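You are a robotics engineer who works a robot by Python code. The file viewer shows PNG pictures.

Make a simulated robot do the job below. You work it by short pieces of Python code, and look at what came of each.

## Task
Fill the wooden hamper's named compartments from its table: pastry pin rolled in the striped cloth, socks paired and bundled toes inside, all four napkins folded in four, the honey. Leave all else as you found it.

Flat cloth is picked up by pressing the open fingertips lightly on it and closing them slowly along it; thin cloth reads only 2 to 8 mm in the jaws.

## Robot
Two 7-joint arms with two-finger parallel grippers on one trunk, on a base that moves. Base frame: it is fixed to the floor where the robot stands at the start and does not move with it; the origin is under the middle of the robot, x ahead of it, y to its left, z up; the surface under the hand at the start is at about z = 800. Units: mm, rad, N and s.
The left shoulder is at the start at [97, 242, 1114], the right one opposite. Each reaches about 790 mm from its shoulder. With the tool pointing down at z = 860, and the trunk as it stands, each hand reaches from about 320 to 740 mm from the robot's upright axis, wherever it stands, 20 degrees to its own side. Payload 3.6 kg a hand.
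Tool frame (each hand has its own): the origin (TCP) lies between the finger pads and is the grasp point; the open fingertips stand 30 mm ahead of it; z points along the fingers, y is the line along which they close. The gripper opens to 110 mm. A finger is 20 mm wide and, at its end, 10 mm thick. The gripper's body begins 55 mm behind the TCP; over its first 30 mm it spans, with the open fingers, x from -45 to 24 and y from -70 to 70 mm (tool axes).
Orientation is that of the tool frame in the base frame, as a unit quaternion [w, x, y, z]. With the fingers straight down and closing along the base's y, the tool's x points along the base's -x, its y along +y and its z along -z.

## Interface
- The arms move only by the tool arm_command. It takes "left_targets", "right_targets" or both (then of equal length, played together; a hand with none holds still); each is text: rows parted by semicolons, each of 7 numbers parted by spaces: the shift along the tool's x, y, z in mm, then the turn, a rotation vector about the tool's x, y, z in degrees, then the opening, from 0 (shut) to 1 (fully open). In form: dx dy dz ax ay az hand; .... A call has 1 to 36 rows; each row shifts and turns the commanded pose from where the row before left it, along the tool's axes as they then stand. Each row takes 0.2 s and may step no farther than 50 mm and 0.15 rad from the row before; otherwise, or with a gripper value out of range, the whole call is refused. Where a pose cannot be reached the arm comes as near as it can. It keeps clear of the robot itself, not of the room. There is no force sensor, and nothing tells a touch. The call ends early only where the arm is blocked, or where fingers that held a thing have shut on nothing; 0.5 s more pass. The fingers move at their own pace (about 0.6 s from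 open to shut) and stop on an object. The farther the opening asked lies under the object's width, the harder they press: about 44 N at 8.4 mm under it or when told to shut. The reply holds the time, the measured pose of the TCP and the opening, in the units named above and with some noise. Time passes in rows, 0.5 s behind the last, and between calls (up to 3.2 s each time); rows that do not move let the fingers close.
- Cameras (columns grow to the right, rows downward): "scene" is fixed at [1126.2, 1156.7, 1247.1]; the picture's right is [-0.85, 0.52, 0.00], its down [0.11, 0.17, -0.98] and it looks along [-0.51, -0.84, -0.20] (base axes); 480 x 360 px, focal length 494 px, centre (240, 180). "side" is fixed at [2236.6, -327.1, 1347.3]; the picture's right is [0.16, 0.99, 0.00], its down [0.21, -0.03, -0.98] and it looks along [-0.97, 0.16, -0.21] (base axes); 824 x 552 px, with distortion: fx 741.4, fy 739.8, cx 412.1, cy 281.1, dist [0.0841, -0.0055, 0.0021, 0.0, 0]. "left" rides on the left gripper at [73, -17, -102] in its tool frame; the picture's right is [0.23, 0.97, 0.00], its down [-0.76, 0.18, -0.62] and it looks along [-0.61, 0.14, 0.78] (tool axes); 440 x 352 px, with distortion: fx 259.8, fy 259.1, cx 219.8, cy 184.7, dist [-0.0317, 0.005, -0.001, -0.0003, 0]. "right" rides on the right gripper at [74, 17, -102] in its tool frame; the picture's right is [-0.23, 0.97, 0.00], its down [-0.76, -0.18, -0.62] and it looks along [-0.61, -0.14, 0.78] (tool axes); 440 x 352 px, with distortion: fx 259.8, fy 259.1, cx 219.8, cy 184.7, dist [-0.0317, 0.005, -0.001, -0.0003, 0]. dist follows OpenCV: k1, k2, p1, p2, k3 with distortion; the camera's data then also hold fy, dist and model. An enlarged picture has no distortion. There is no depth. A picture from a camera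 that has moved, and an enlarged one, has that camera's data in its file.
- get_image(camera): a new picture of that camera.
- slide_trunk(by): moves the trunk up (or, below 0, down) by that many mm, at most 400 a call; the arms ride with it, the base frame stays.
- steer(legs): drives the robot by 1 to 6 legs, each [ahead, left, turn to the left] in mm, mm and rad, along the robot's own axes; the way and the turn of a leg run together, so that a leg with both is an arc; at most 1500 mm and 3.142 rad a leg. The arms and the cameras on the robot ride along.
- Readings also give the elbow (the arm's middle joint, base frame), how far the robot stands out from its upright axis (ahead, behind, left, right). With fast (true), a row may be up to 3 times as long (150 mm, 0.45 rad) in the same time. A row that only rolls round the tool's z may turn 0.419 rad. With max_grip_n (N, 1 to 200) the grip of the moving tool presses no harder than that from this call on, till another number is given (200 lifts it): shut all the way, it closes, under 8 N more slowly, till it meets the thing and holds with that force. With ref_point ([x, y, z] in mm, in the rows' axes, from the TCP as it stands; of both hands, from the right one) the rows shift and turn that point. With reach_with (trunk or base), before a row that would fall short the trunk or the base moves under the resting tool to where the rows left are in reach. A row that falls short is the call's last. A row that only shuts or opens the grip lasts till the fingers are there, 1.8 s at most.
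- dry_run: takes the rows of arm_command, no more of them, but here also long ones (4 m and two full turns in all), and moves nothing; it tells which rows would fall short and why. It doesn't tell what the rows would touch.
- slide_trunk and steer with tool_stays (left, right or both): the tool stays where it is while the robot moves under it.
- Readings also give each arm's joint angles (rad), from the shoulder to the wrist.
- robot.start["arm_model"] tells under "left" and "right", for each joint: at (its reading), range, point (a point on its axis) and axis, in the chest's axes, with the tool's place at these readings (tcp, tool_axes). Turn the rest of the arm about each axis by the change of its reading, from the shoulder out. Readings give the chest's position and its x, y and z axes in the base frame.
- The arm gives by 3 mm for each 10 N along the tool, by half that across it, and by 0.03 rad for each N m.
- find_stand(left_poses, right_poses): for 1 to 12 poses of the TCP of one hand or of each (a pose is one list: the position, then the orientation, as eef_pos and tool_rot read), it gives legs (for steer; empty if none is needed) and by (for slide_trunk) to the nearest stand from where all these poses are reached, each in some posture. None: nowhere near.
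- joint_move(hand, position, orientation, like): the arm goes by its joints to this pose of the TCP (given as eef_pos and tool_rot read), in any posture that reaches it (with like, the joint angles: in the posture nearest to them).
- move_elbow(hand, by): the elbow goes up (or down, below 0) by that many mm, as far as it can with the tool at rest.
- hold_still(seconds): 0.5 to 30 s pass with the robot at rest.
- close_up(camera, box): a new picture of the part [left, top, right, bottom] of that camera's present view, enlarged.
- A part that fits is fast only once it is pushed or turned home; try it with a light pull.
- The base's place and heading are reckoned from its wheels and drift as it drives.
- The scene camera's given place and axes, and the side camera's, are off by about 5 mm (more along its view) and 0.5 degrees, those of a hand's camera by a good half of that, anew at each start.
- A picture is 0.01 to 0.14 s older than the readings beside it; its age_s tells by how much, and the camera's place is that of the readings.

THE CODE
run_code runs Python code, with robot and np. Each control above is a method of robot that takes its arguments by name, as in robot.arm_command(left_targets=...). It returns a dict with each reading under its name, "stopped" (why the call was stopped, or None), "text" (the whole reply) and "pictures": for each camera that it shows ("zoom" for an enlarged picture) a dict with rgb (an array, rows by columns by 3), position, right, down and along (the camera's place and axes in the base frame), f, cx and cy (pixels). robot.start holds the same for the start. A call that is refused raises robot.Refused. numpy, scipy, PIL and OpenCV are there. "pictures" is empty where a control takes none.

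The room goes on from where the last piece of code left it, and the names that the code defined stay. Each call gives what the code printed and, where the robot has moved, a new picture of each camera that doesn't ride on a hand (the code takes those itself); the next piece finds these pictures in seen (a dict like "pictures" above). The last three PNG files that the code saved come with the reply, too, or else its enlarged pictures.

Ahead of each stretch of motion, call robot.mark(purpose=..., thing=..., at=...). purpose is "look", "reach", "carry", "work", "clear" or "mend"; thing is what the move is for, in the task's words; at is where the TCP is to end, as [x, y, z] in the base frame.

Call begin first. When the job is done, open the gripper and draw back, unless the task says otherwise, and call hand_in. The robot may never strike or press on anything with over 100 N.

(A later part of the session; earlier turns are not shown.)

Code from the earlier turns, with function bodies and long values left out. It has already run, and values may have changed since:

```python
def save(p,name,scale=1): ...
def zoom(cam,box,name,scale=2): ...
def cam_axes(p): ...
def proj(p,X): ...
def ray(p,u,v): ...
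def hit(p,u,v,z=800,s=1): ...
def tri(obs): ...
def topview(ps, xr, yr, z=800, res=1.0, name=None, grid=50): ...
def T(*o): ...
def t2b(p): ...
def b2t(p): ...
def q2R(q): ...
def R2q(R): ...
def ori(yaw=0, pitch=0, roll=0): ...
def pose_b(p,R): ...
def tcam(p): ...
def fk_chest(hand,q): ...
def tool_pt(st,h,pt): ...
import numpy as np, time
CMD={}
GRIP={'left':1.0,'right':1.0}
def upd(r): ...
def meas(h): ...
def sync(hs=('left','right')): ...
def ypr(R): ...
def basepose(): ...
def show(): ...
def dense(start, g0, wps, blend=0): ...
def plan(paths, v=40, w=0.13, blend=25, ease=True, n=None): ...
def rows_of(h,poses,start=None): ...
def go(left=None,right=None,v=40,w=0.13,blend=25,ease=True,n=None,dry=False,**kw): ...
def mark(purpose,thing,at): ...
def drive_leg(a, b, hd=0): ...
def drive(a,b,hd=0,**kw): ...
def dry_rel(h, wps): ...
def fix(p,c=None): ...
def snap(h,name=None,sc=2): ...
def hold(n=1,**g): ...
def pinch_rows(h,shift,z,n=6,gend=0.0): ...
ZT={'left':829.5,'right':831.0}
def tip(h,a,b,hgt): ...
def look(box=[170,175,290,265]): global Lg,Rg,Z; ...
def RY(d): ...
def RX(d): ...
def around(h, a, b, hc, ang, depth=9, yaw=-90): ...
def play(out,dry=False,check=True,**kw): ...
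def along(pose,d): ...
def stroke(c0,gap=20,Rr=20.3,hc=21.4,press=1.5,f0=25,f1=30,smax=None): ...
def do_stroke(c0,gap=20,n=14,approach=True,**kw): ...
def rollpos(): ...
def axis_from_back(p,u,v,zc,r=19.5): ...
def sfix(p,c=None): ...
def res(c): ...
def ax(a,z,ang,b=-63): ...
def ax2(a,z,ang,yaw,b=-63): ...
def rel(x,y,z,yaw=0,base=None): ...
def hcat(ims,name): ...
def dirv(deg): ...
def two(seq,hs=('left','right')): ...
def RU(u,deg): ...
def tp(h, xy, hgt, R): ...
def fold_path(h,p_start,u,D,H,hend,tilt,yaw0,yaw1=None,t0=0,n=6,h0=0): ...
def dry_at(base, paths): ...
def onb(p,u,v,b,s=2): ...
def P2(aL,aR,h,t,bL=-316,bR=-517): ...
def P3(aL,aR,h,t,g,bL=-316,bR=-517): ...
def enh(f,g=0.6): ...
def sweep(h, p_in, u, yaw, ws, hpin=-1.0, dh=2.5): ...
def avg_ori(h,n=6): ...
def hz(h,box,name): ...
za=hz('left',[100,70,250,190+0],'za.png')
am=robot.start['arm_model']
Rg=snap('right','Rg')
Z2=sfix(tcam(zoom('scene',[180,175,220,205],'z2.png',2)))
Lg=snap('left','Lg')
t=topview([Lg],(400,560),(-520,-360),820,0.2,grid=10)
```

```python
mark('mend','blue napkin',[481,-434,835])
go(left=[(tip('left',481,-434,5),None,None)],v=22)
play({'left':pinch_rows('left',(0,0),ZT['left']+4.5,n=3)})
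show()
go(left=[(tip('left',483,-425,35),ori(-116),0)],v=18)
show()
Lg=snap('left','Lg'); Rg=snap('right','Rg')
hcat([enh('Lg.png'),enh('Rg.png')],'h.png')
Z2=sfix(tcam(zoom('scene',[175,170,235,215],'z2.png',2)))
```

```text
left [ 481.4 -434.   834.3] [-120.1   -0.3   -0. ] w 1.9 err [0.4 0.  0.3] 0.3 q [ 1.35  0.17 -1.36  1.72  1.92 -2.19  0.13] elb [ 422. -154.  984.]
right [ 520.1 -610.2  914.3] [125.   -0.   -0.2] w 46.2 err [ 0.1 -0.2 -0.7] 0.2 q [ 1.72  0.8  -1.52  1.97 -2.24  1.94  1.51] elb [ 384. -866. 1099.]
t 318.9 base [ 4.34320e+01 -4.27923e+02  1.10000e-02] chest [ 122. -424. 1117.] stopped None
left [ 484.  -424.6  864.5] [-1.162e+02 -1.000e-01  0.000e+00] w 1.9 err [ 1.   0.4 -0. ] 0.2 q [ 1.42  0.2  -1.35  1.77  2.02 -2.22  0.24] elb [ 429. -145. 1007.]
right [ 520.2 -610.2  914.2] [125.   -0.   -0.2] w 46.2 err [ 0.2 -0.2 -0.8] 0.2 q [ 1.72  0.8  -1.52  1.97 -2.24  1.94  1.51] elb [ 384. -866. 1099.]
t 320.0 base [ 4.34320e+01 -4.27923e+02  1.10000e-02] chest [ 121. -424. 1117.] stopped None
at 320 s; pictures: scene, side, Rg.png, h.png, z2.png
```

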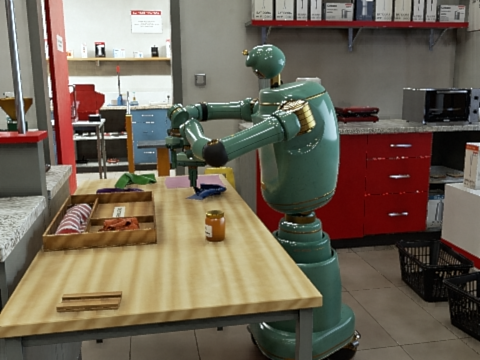

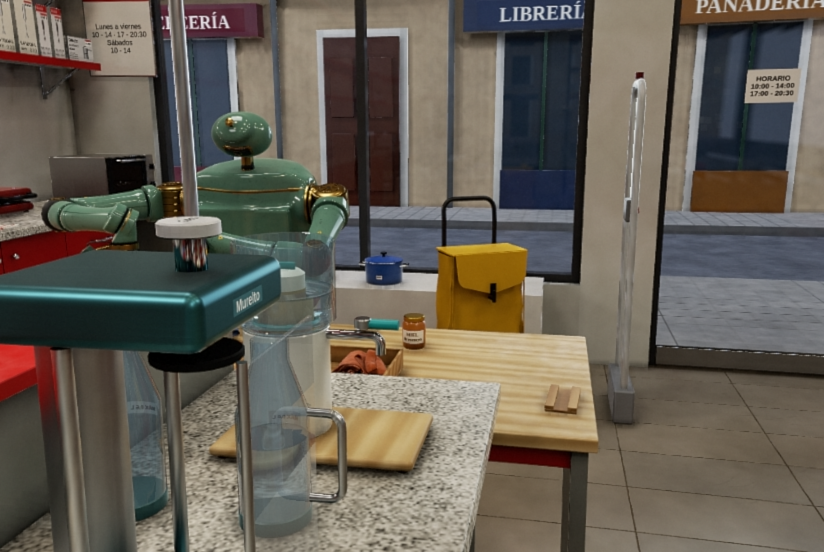

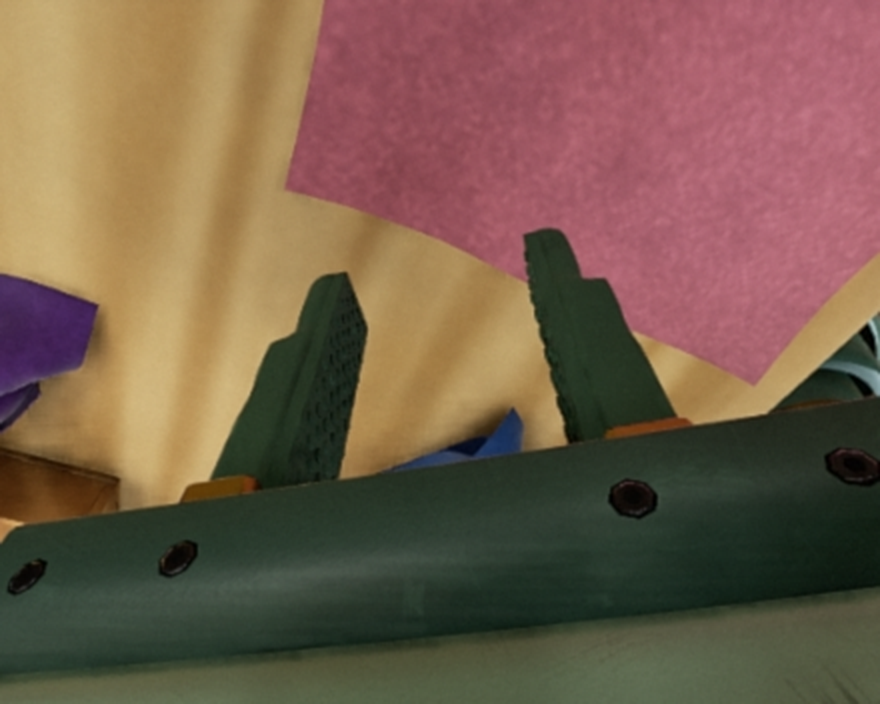

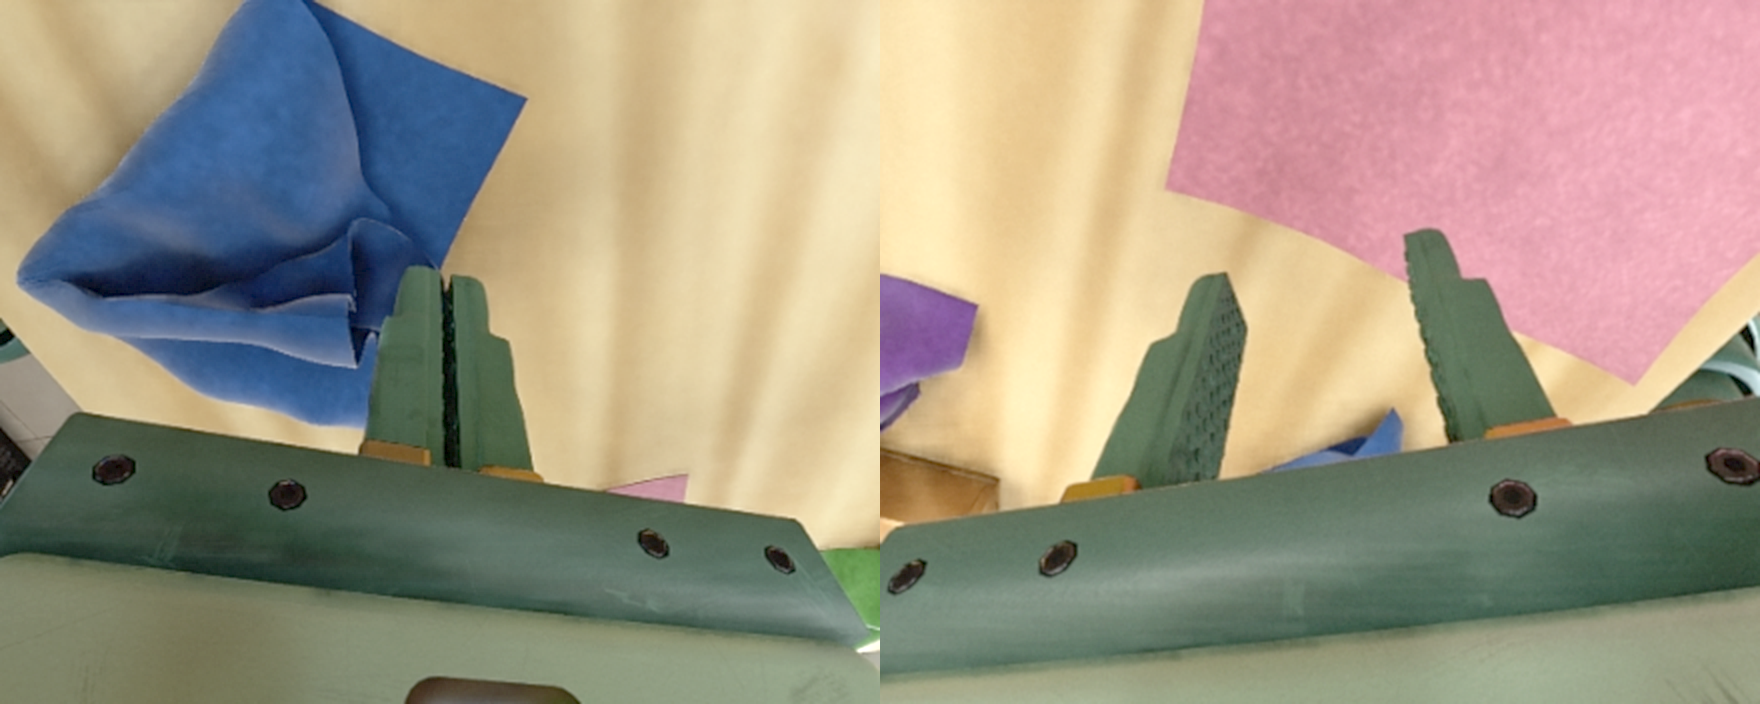

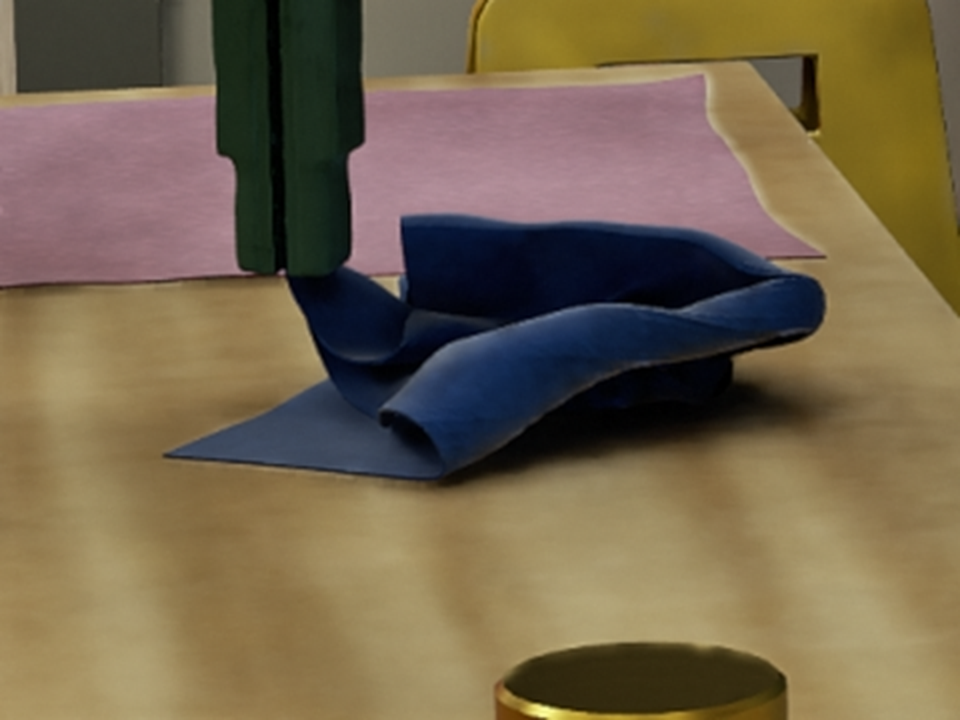

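```python
def pinch_rows(h,shift,z,n=6,gend=0.0,hold=1):
    p,R=CMD[h]; g0=GRIP[h]; out=[]
    for i in range(1,n+1):
        f=i/n; q=p+np.array([shift[0],shift[1],0])*f; q[2]=z+(0.12 if i%2 else -0.12); out.append((q,R,g0+(gend-g0)*f))
    for k in range(hold): q=out[-1][0].copy(); q[2]=z+(0.12 if (n+k+1)%2 else -0.12); out.append((q,R,gend))
    return out
mark('mend','blue napkin',[480,-230,925])
go(left=[(tip('left',480,-360,90),ori(-105),0),(tip('left',480,-230,95),ori(-90),0)],right=[([520,-590,915],ori(130),0.42),([505,-450,915],ori(140),0.42)],v=30)
show()
Lg=snap('left','Lg'); Rg=snap('right','Rg')
Z=sfix(tcam(zoom('scene',[160,160,250,228],'z1.png',2)))
a=topview([Lg],(300,650),(-560,-200),803,0.5); b=topview([Rg],(300,650),(-560,-200),803,0.5)
hcat([a,b],'tv.png'); enh('tv.png').save('tv2.png')
hcat([enh('Lg.png'),enh('Rg.png')],'h.png'); enh('z1.png',0.8).save('e1.png')
```

```text
left [ 480.  -229.8  924.3] [-90.2   0.3   0.1] w 1.9 err [-0.   0.2 -0.2] 0.4 q [ 1.56  0.83 -1.29  2.12  2.24 -2.15  0.43] elb [ 362.   32. 1068.]
right [ 505.3 -450.   914.2] [140.1   0.    0.4] w 46.2 err [ 0.3 -0.  -0.8] 0.4 q [ 1.74  0.32 -1.54  1.78 -2.25  1.96  1.53] elb [ 449. -733. 1098.]
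t 322.6 base [ 4.34320e+01 -4.27923e+02  1.10000e-02] chest [ 121. -424. 1117.] stopped None
at 323 s; pictures: scene, side, tv2.png, h.png, e1.png
```

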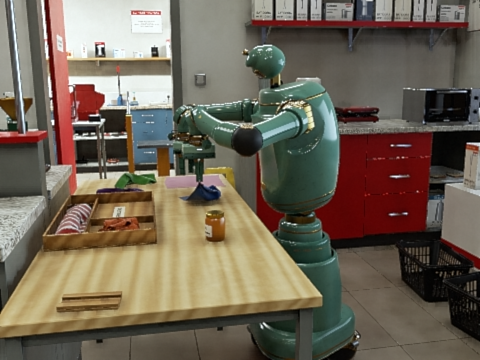

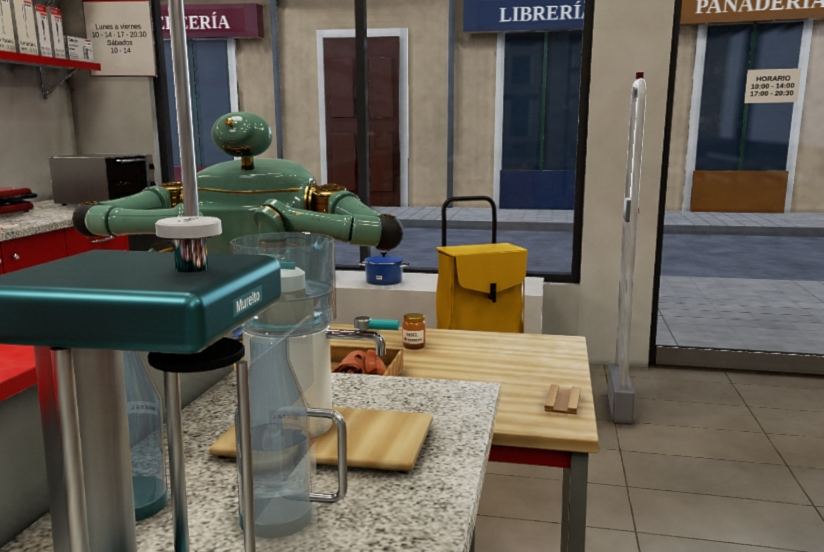

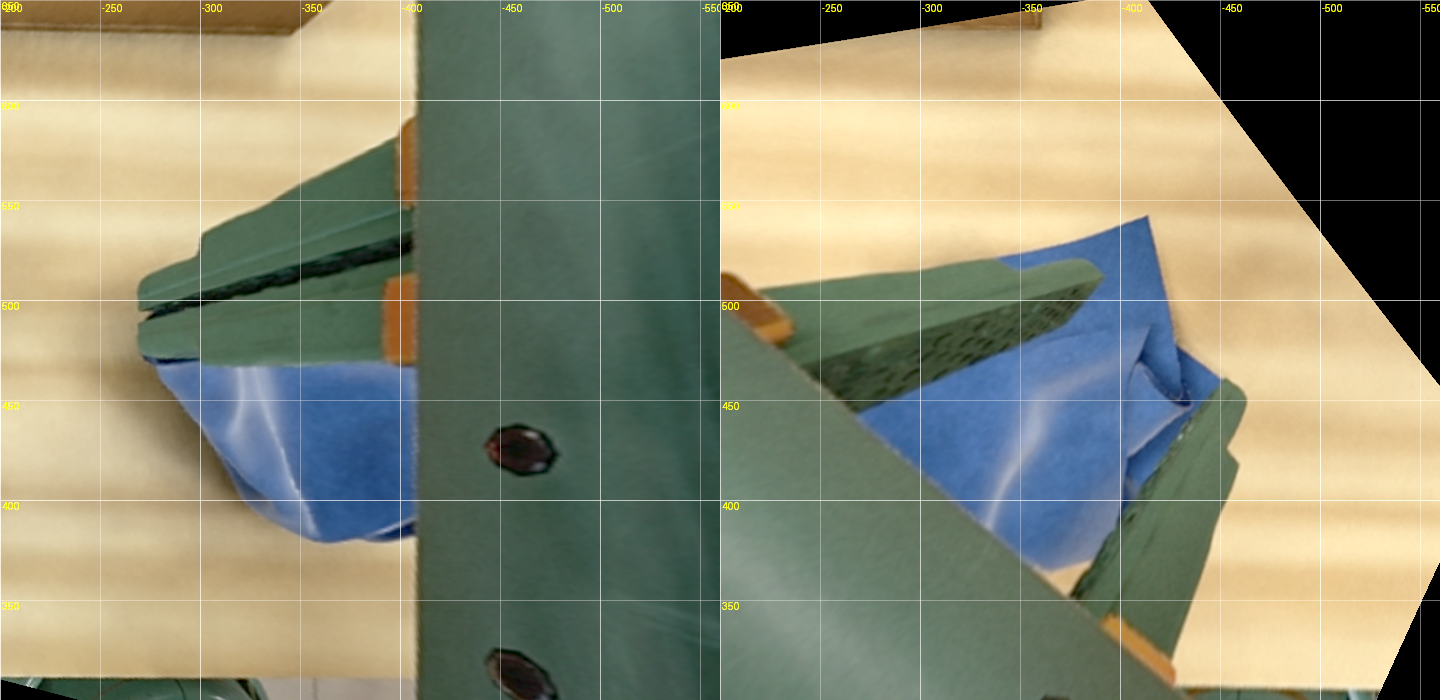

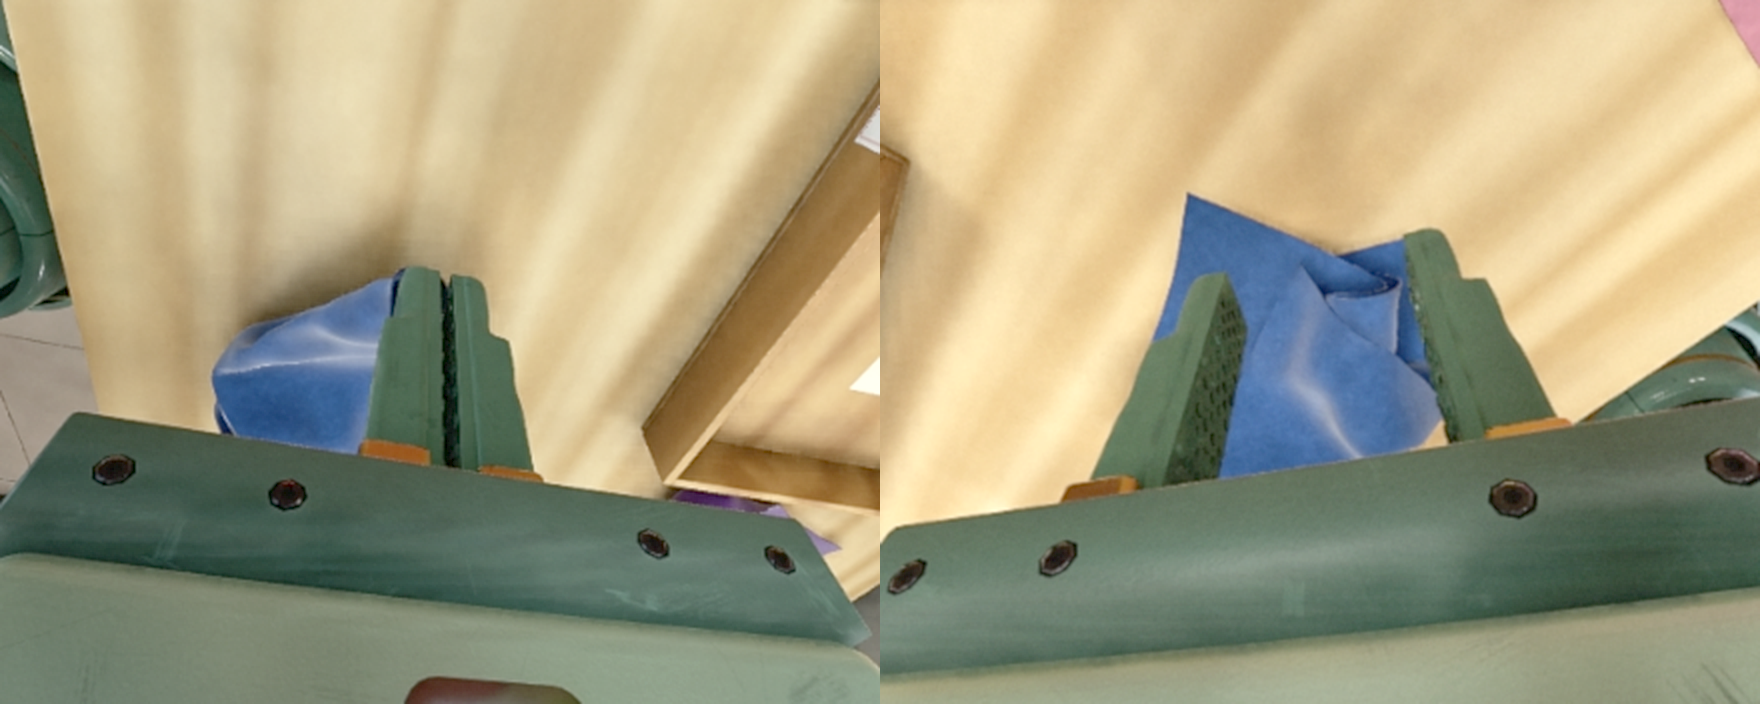

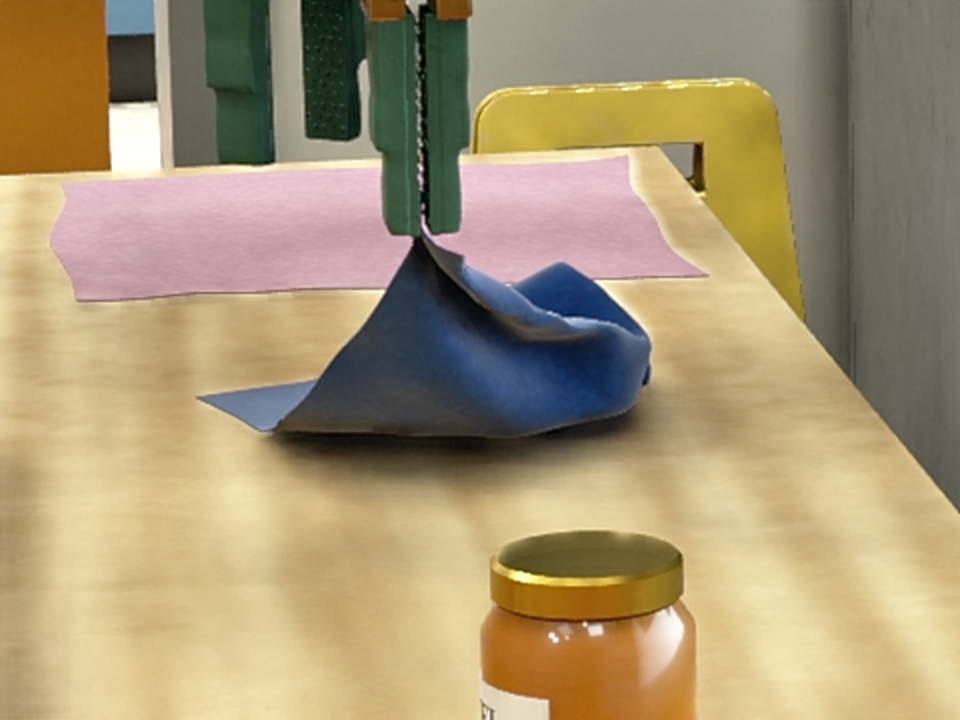

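```python
C=np.array([542.0,-414.0]); c=C+17*dirv(106)+24*dirv(195)
mark('mend','blue napkin',[c[0],c[1],829])
go(right=[(tip('right',c[0],c[1],14),ori(105),0.36),(tip('right',c[0],c[1],-2.5),None,None)],v=32,blend=5)
show()
play({'right':pinch_rows('right',(0,0),ZT['right']-2.5,n=8)})
show()
Rg=snap('right','Rg'); enh('Rg.png').save('e1.png')
Z=sfix(tcam(zoom('scene',[160,175,220,220],'z1.png',2)))
```

```text
left [ 479.6 -229.9  924.2] [-90.2   0.3   0.1] w 1.9 err [-0.4  0.1 -0.3] 0.4 q [ 1.56  0.83 -1.3   2.12  2.24 -2.16  0.43] elb [ 363.   31. 1068.]
right [ 513.9 -404.1  832.2] [104.8   0.2   0.2] w 39.4 err [-0.2 -0.2  3.7] 0.3 q [ 1.51  0.17 -1.52  1.58 -2.46  1.91  2.12] elb [ 444. -685. 1029.]
t 325.1 base [ 4.34320e+01 -4.27923e+02  1.10000e-02] chest [ 121. -424. 1117.] stopped None
left [ 479.3 -230.1  924.9] [-90.2   0.2   0.1] w 1.9 err [-0.7 -0.1  0.4] 0.3 q [ 1.56  0.83 -1.3   2.12  2.24 -2.16  0.43] elb [ 363.   31. 1068.]
right [ 513.6 -403.8  832.2] [1.047e+02 1.000e-01 3.000e-01] w 1.9 err [-0.5  0.1  3.6] 0.5 q [ 1.51  0.16 -1.52  1.58 -2.45  1.92  2.12] elb [ 445. -685. 1029.]
t 327.3 base [ 4.34320e+01 -4.27923e+02  1.10000e-02] chest [ 120. -424. 1117.] stopped None
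at 327 s; pictures: scene, side, Rg.png, e1.png, z1.png
```

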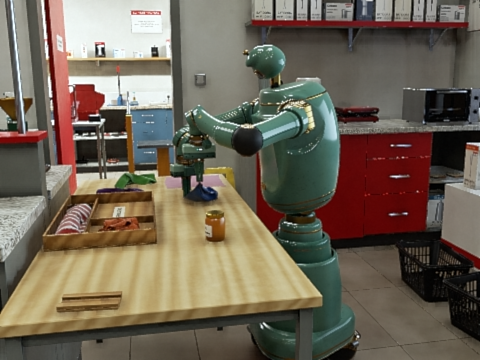

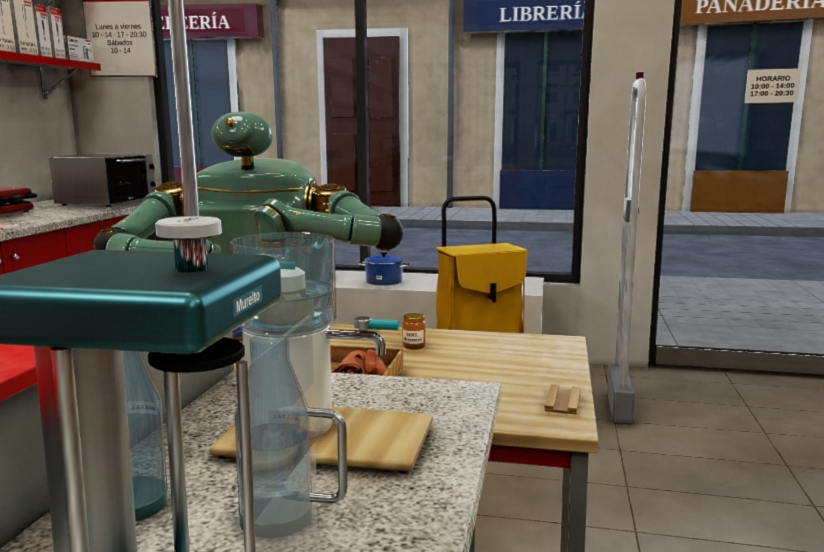

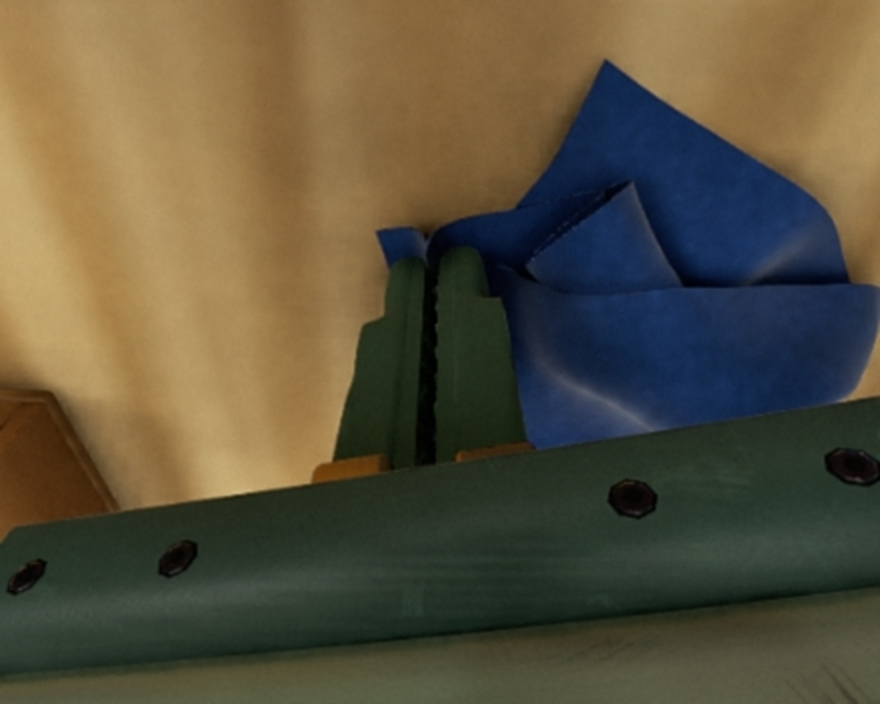

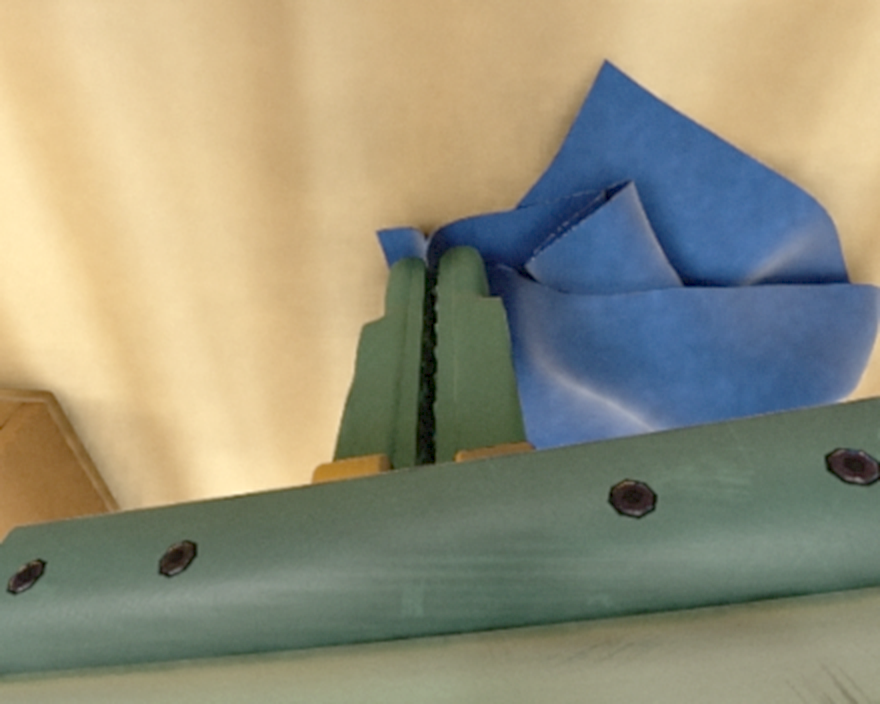

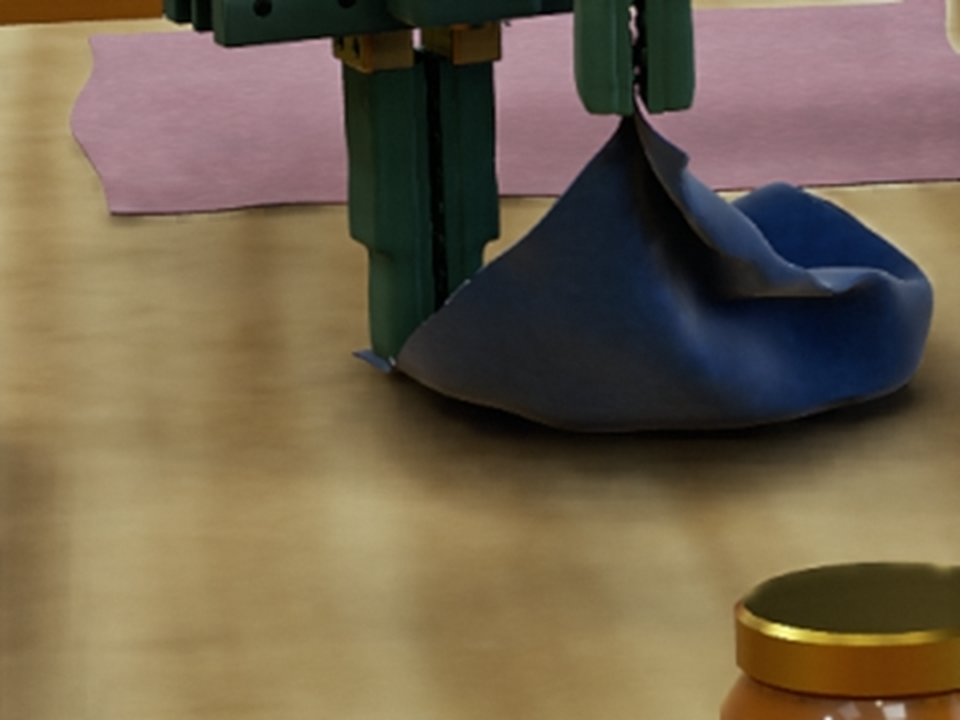

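```python
mark('mend','blue napkin',[570,-300,1085])
go(left=[(tip('left',500,-250,130),ori(-90),0),(tip('left',560,-295,258),ori(-90),0)],right=[(tip('right',515,-440,100),ori(95),0),(tip('right',560,-508,258),ori(90),0)],v=32)
show()
Lg=snap('left','Lg'); Rg=snap('right','Rg')
Z=sfix(tcam(zoom('scene',[120,115,240,215],'z1.png',2)))
hcat([enh('Lg.png'),enh('Rg.png')],'h.png'); enh('z1.png',0.8).save('e1.png')
```

```text
left [ 559.4 -294.7 1088. ] [-90.    0.4   0.2] w 1.9 err [-0.6  0.3  0.5] 0.4 q [ 2.02  0.48 -1.36  1.57  2.69 -2.39  0.46] elb [ 416.  -59. 1184.]
right [ 560.5 -508.3 1088.2] [90.   0.  -0.2] w 1.9 err [ 0.5 -0.3 -0.8] 0.2 q [ 2.05  0.39 -1.41  1.52 -2.19  2.33  1.91] elb [ 432. -754. 1196.]
t 330.0 base [ 4.34320e+01 -4.27923e+02  1.10000e-02] chest [ 121. -424. 1117.] stopped None
at 331 s; pictures: scene, side, z1.png, h.png, e1.png
```

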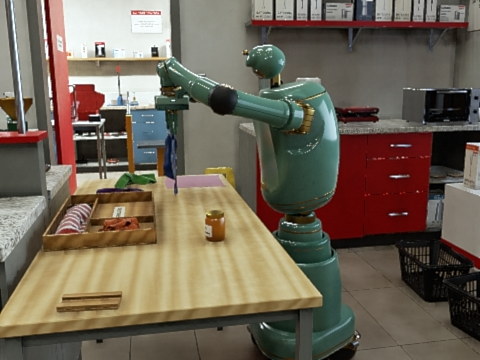

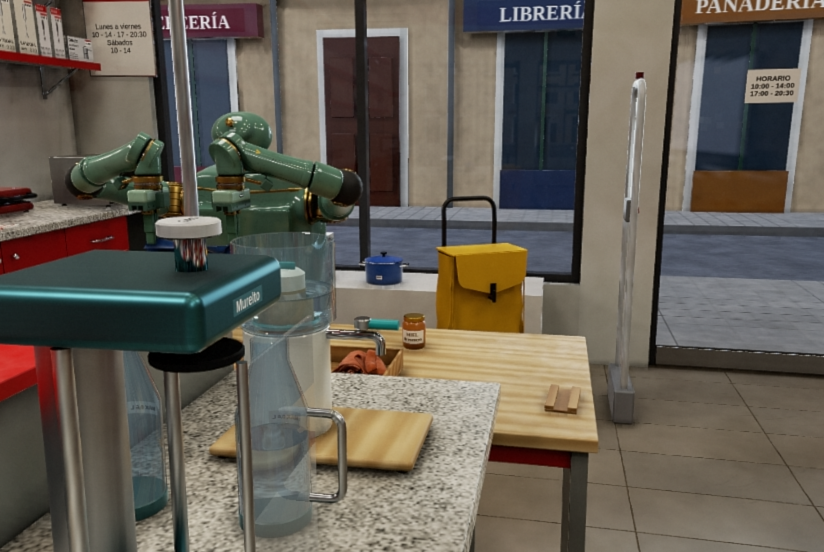

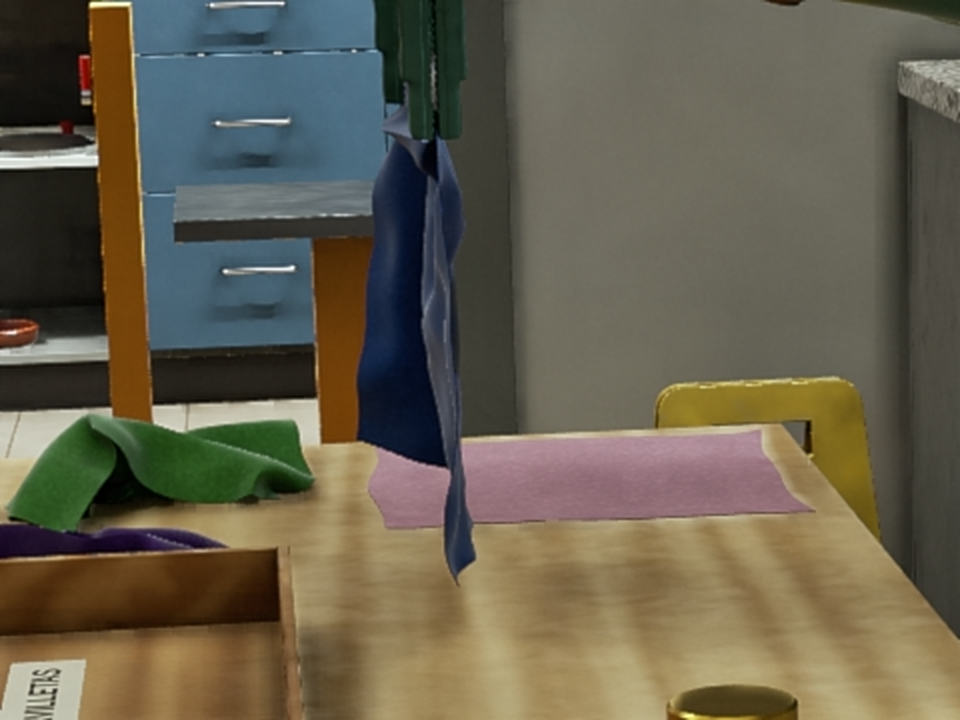

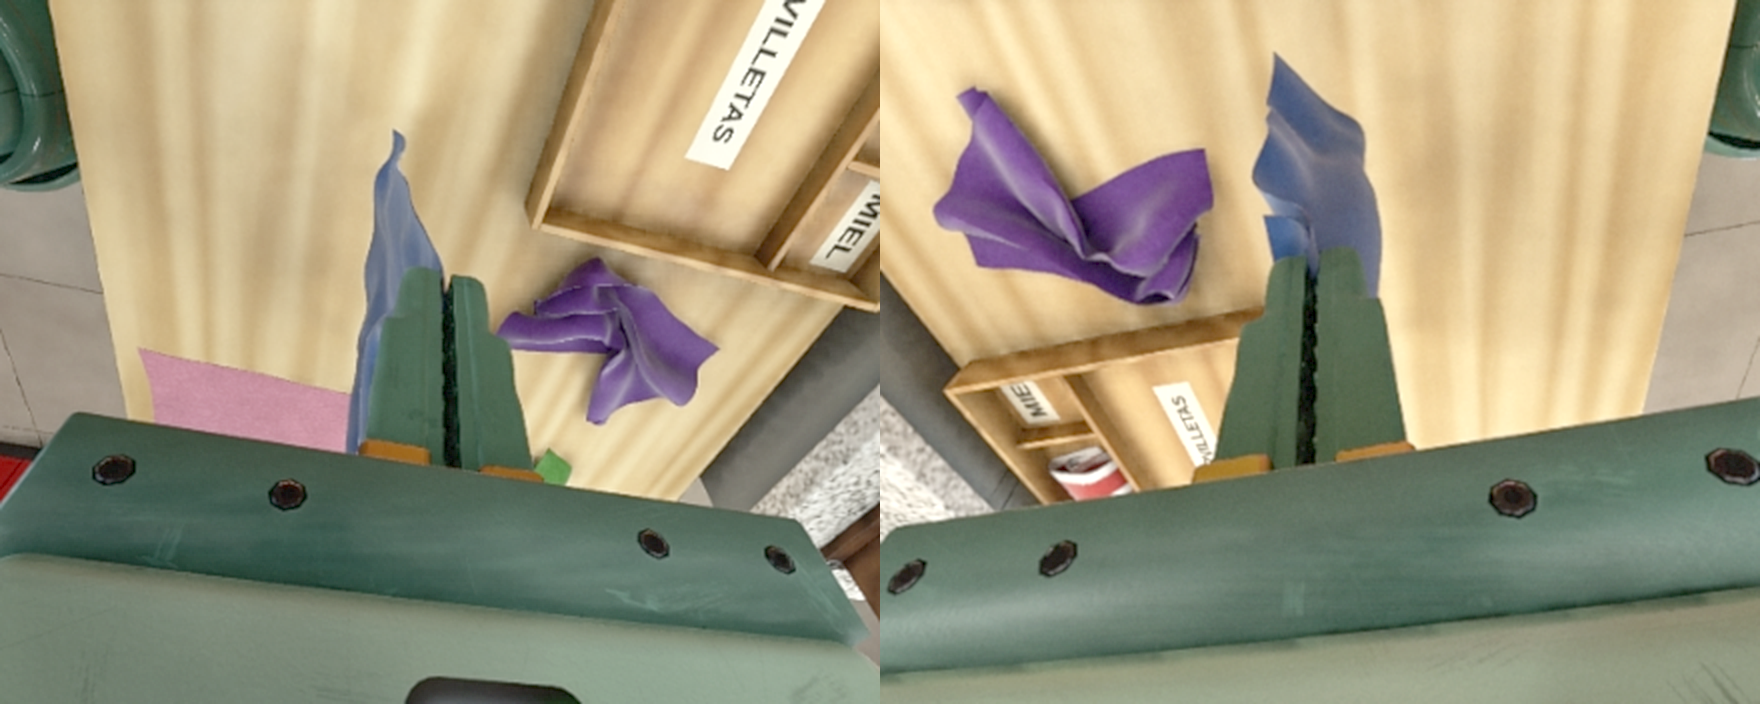

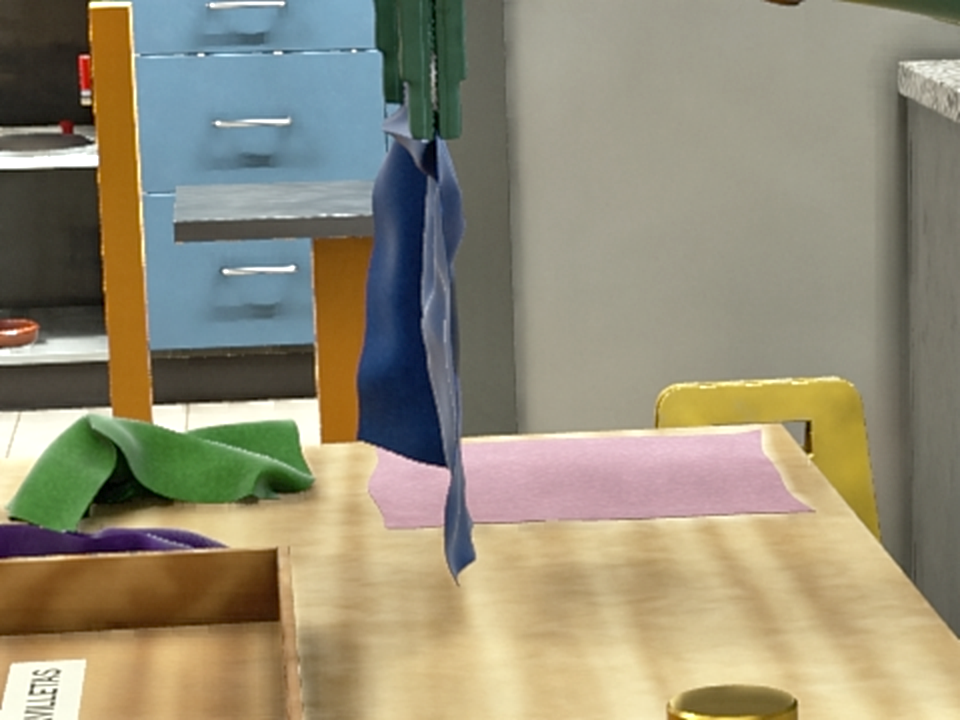

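```python
print(T((Z,458/2,585/2),(Lg,393/2,130/2)),T((Z,358/2,440/2),(Rg,395/2,53/2)))
PL=hz('left',[235,115,375,227],'pl.png'); PR=hz('right',[15,30,185,166],'pr.png')
hcat([enh('pl.png'),enh('pr.png')],'h.png')
a=topview([PL],(620,920),(-620,-360),810,0.4); b=topview([PR],(620,920),(-620,-360),810,0.4)
hcat([a,b],'tv.png'); enh('tv.png').save('tv2.png')
```

```text
(array([ 544.9, -312.5,  828.5]), [array([12.5, -0.5]), array([9.4, 2.8])]) (array([ 587.7, -542.1,  862.7]), [array([9.2, 0.7]), array([-9.5,  2.1])])
at 333 s; pictures: h.png, tv.png, tv2.png
```

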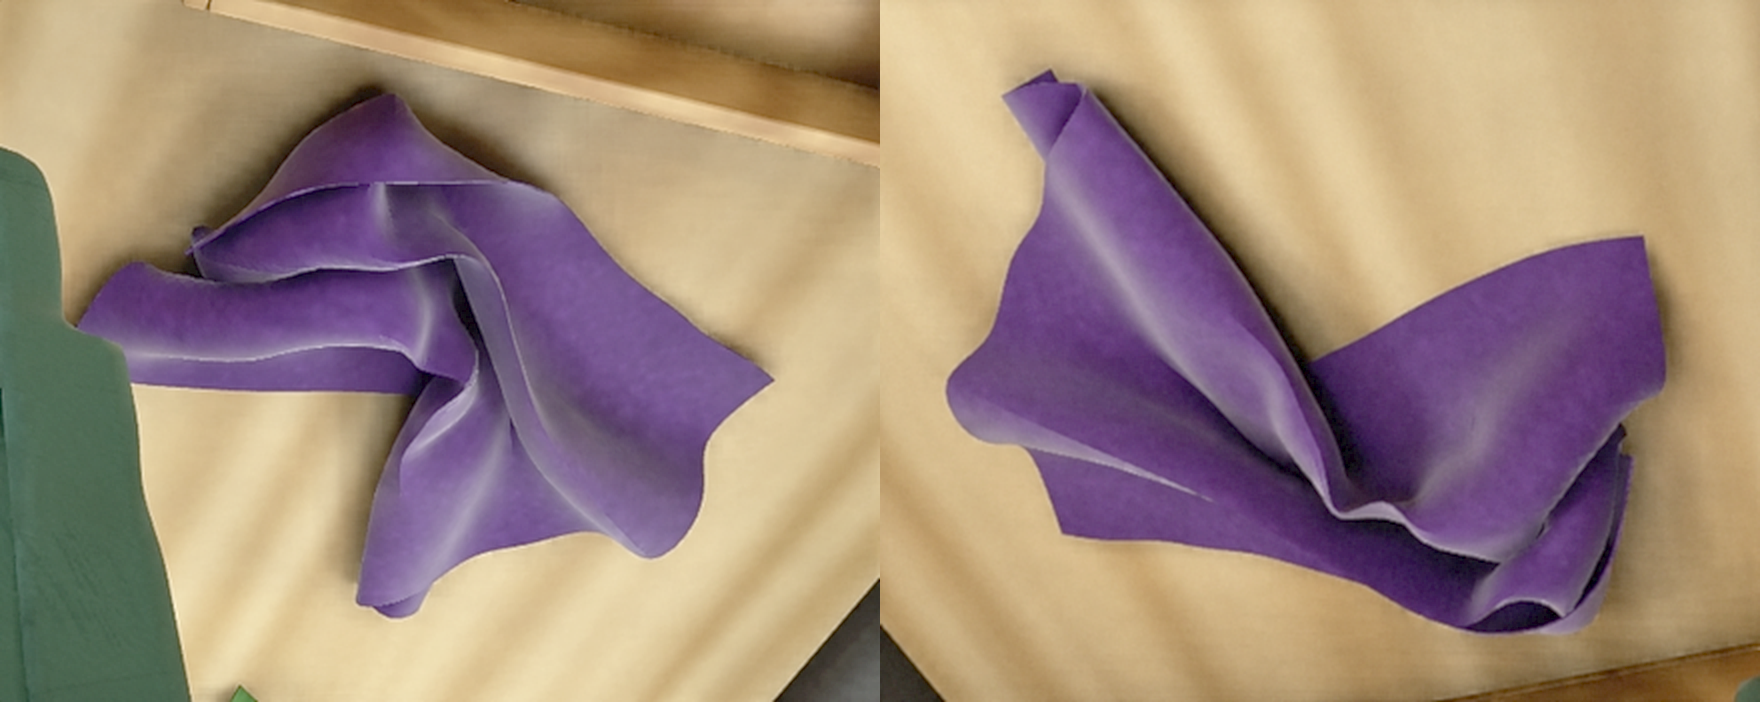

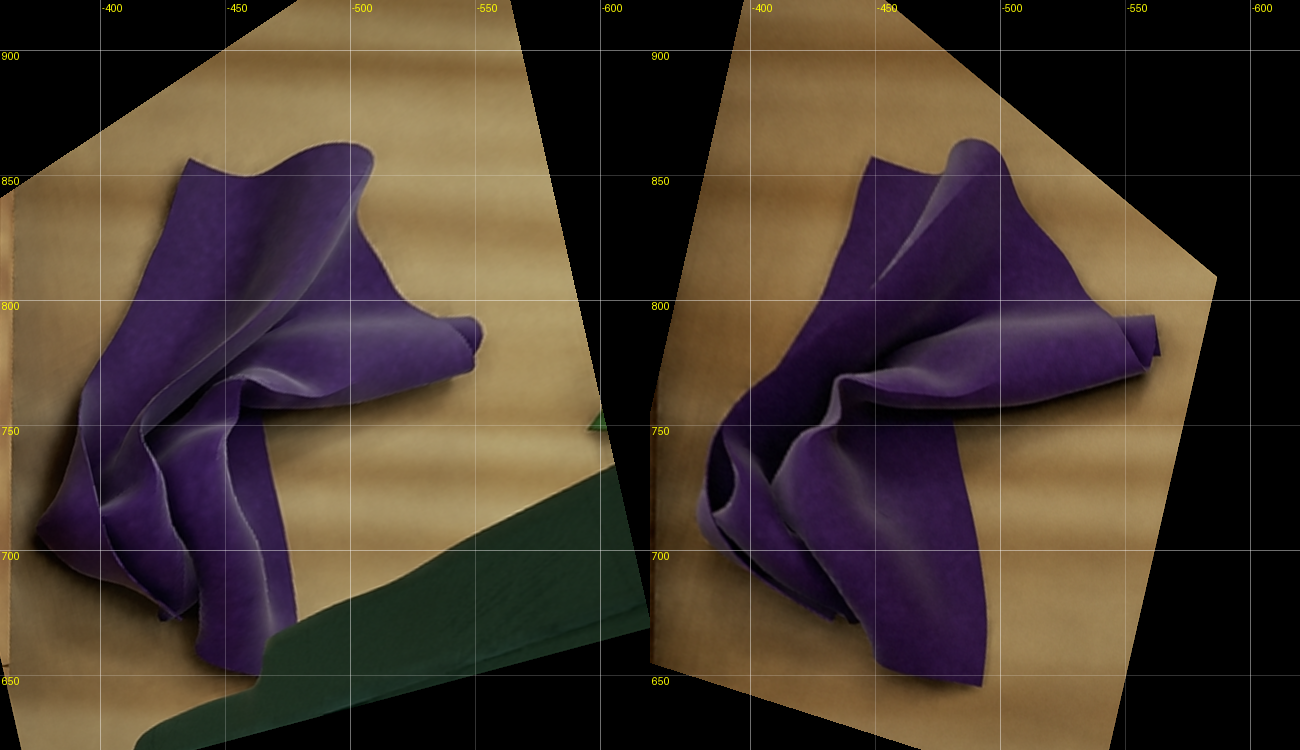

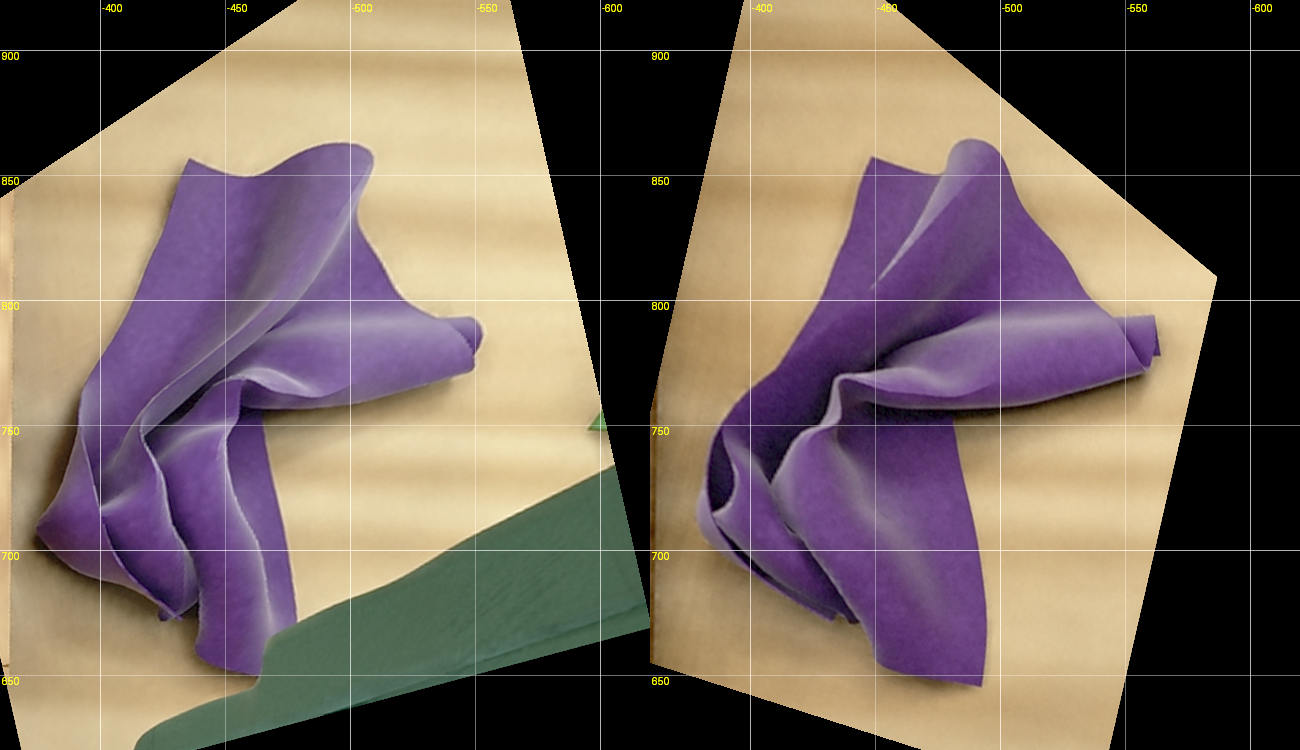

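```python
Lg=snap('left','Lg'); Rg=snap('right','Rg')
Z=sfix(tcam(zoom('scene',[130,125,220,215],'z1.png',2)))
hcat([enh('Lg.png'),enh('Rg.png')],'h.png'); enh('z1.png',0.8).save('e1.png')
```

```text
at 333 s; pictures: z1.png, h.png, e1.png
```

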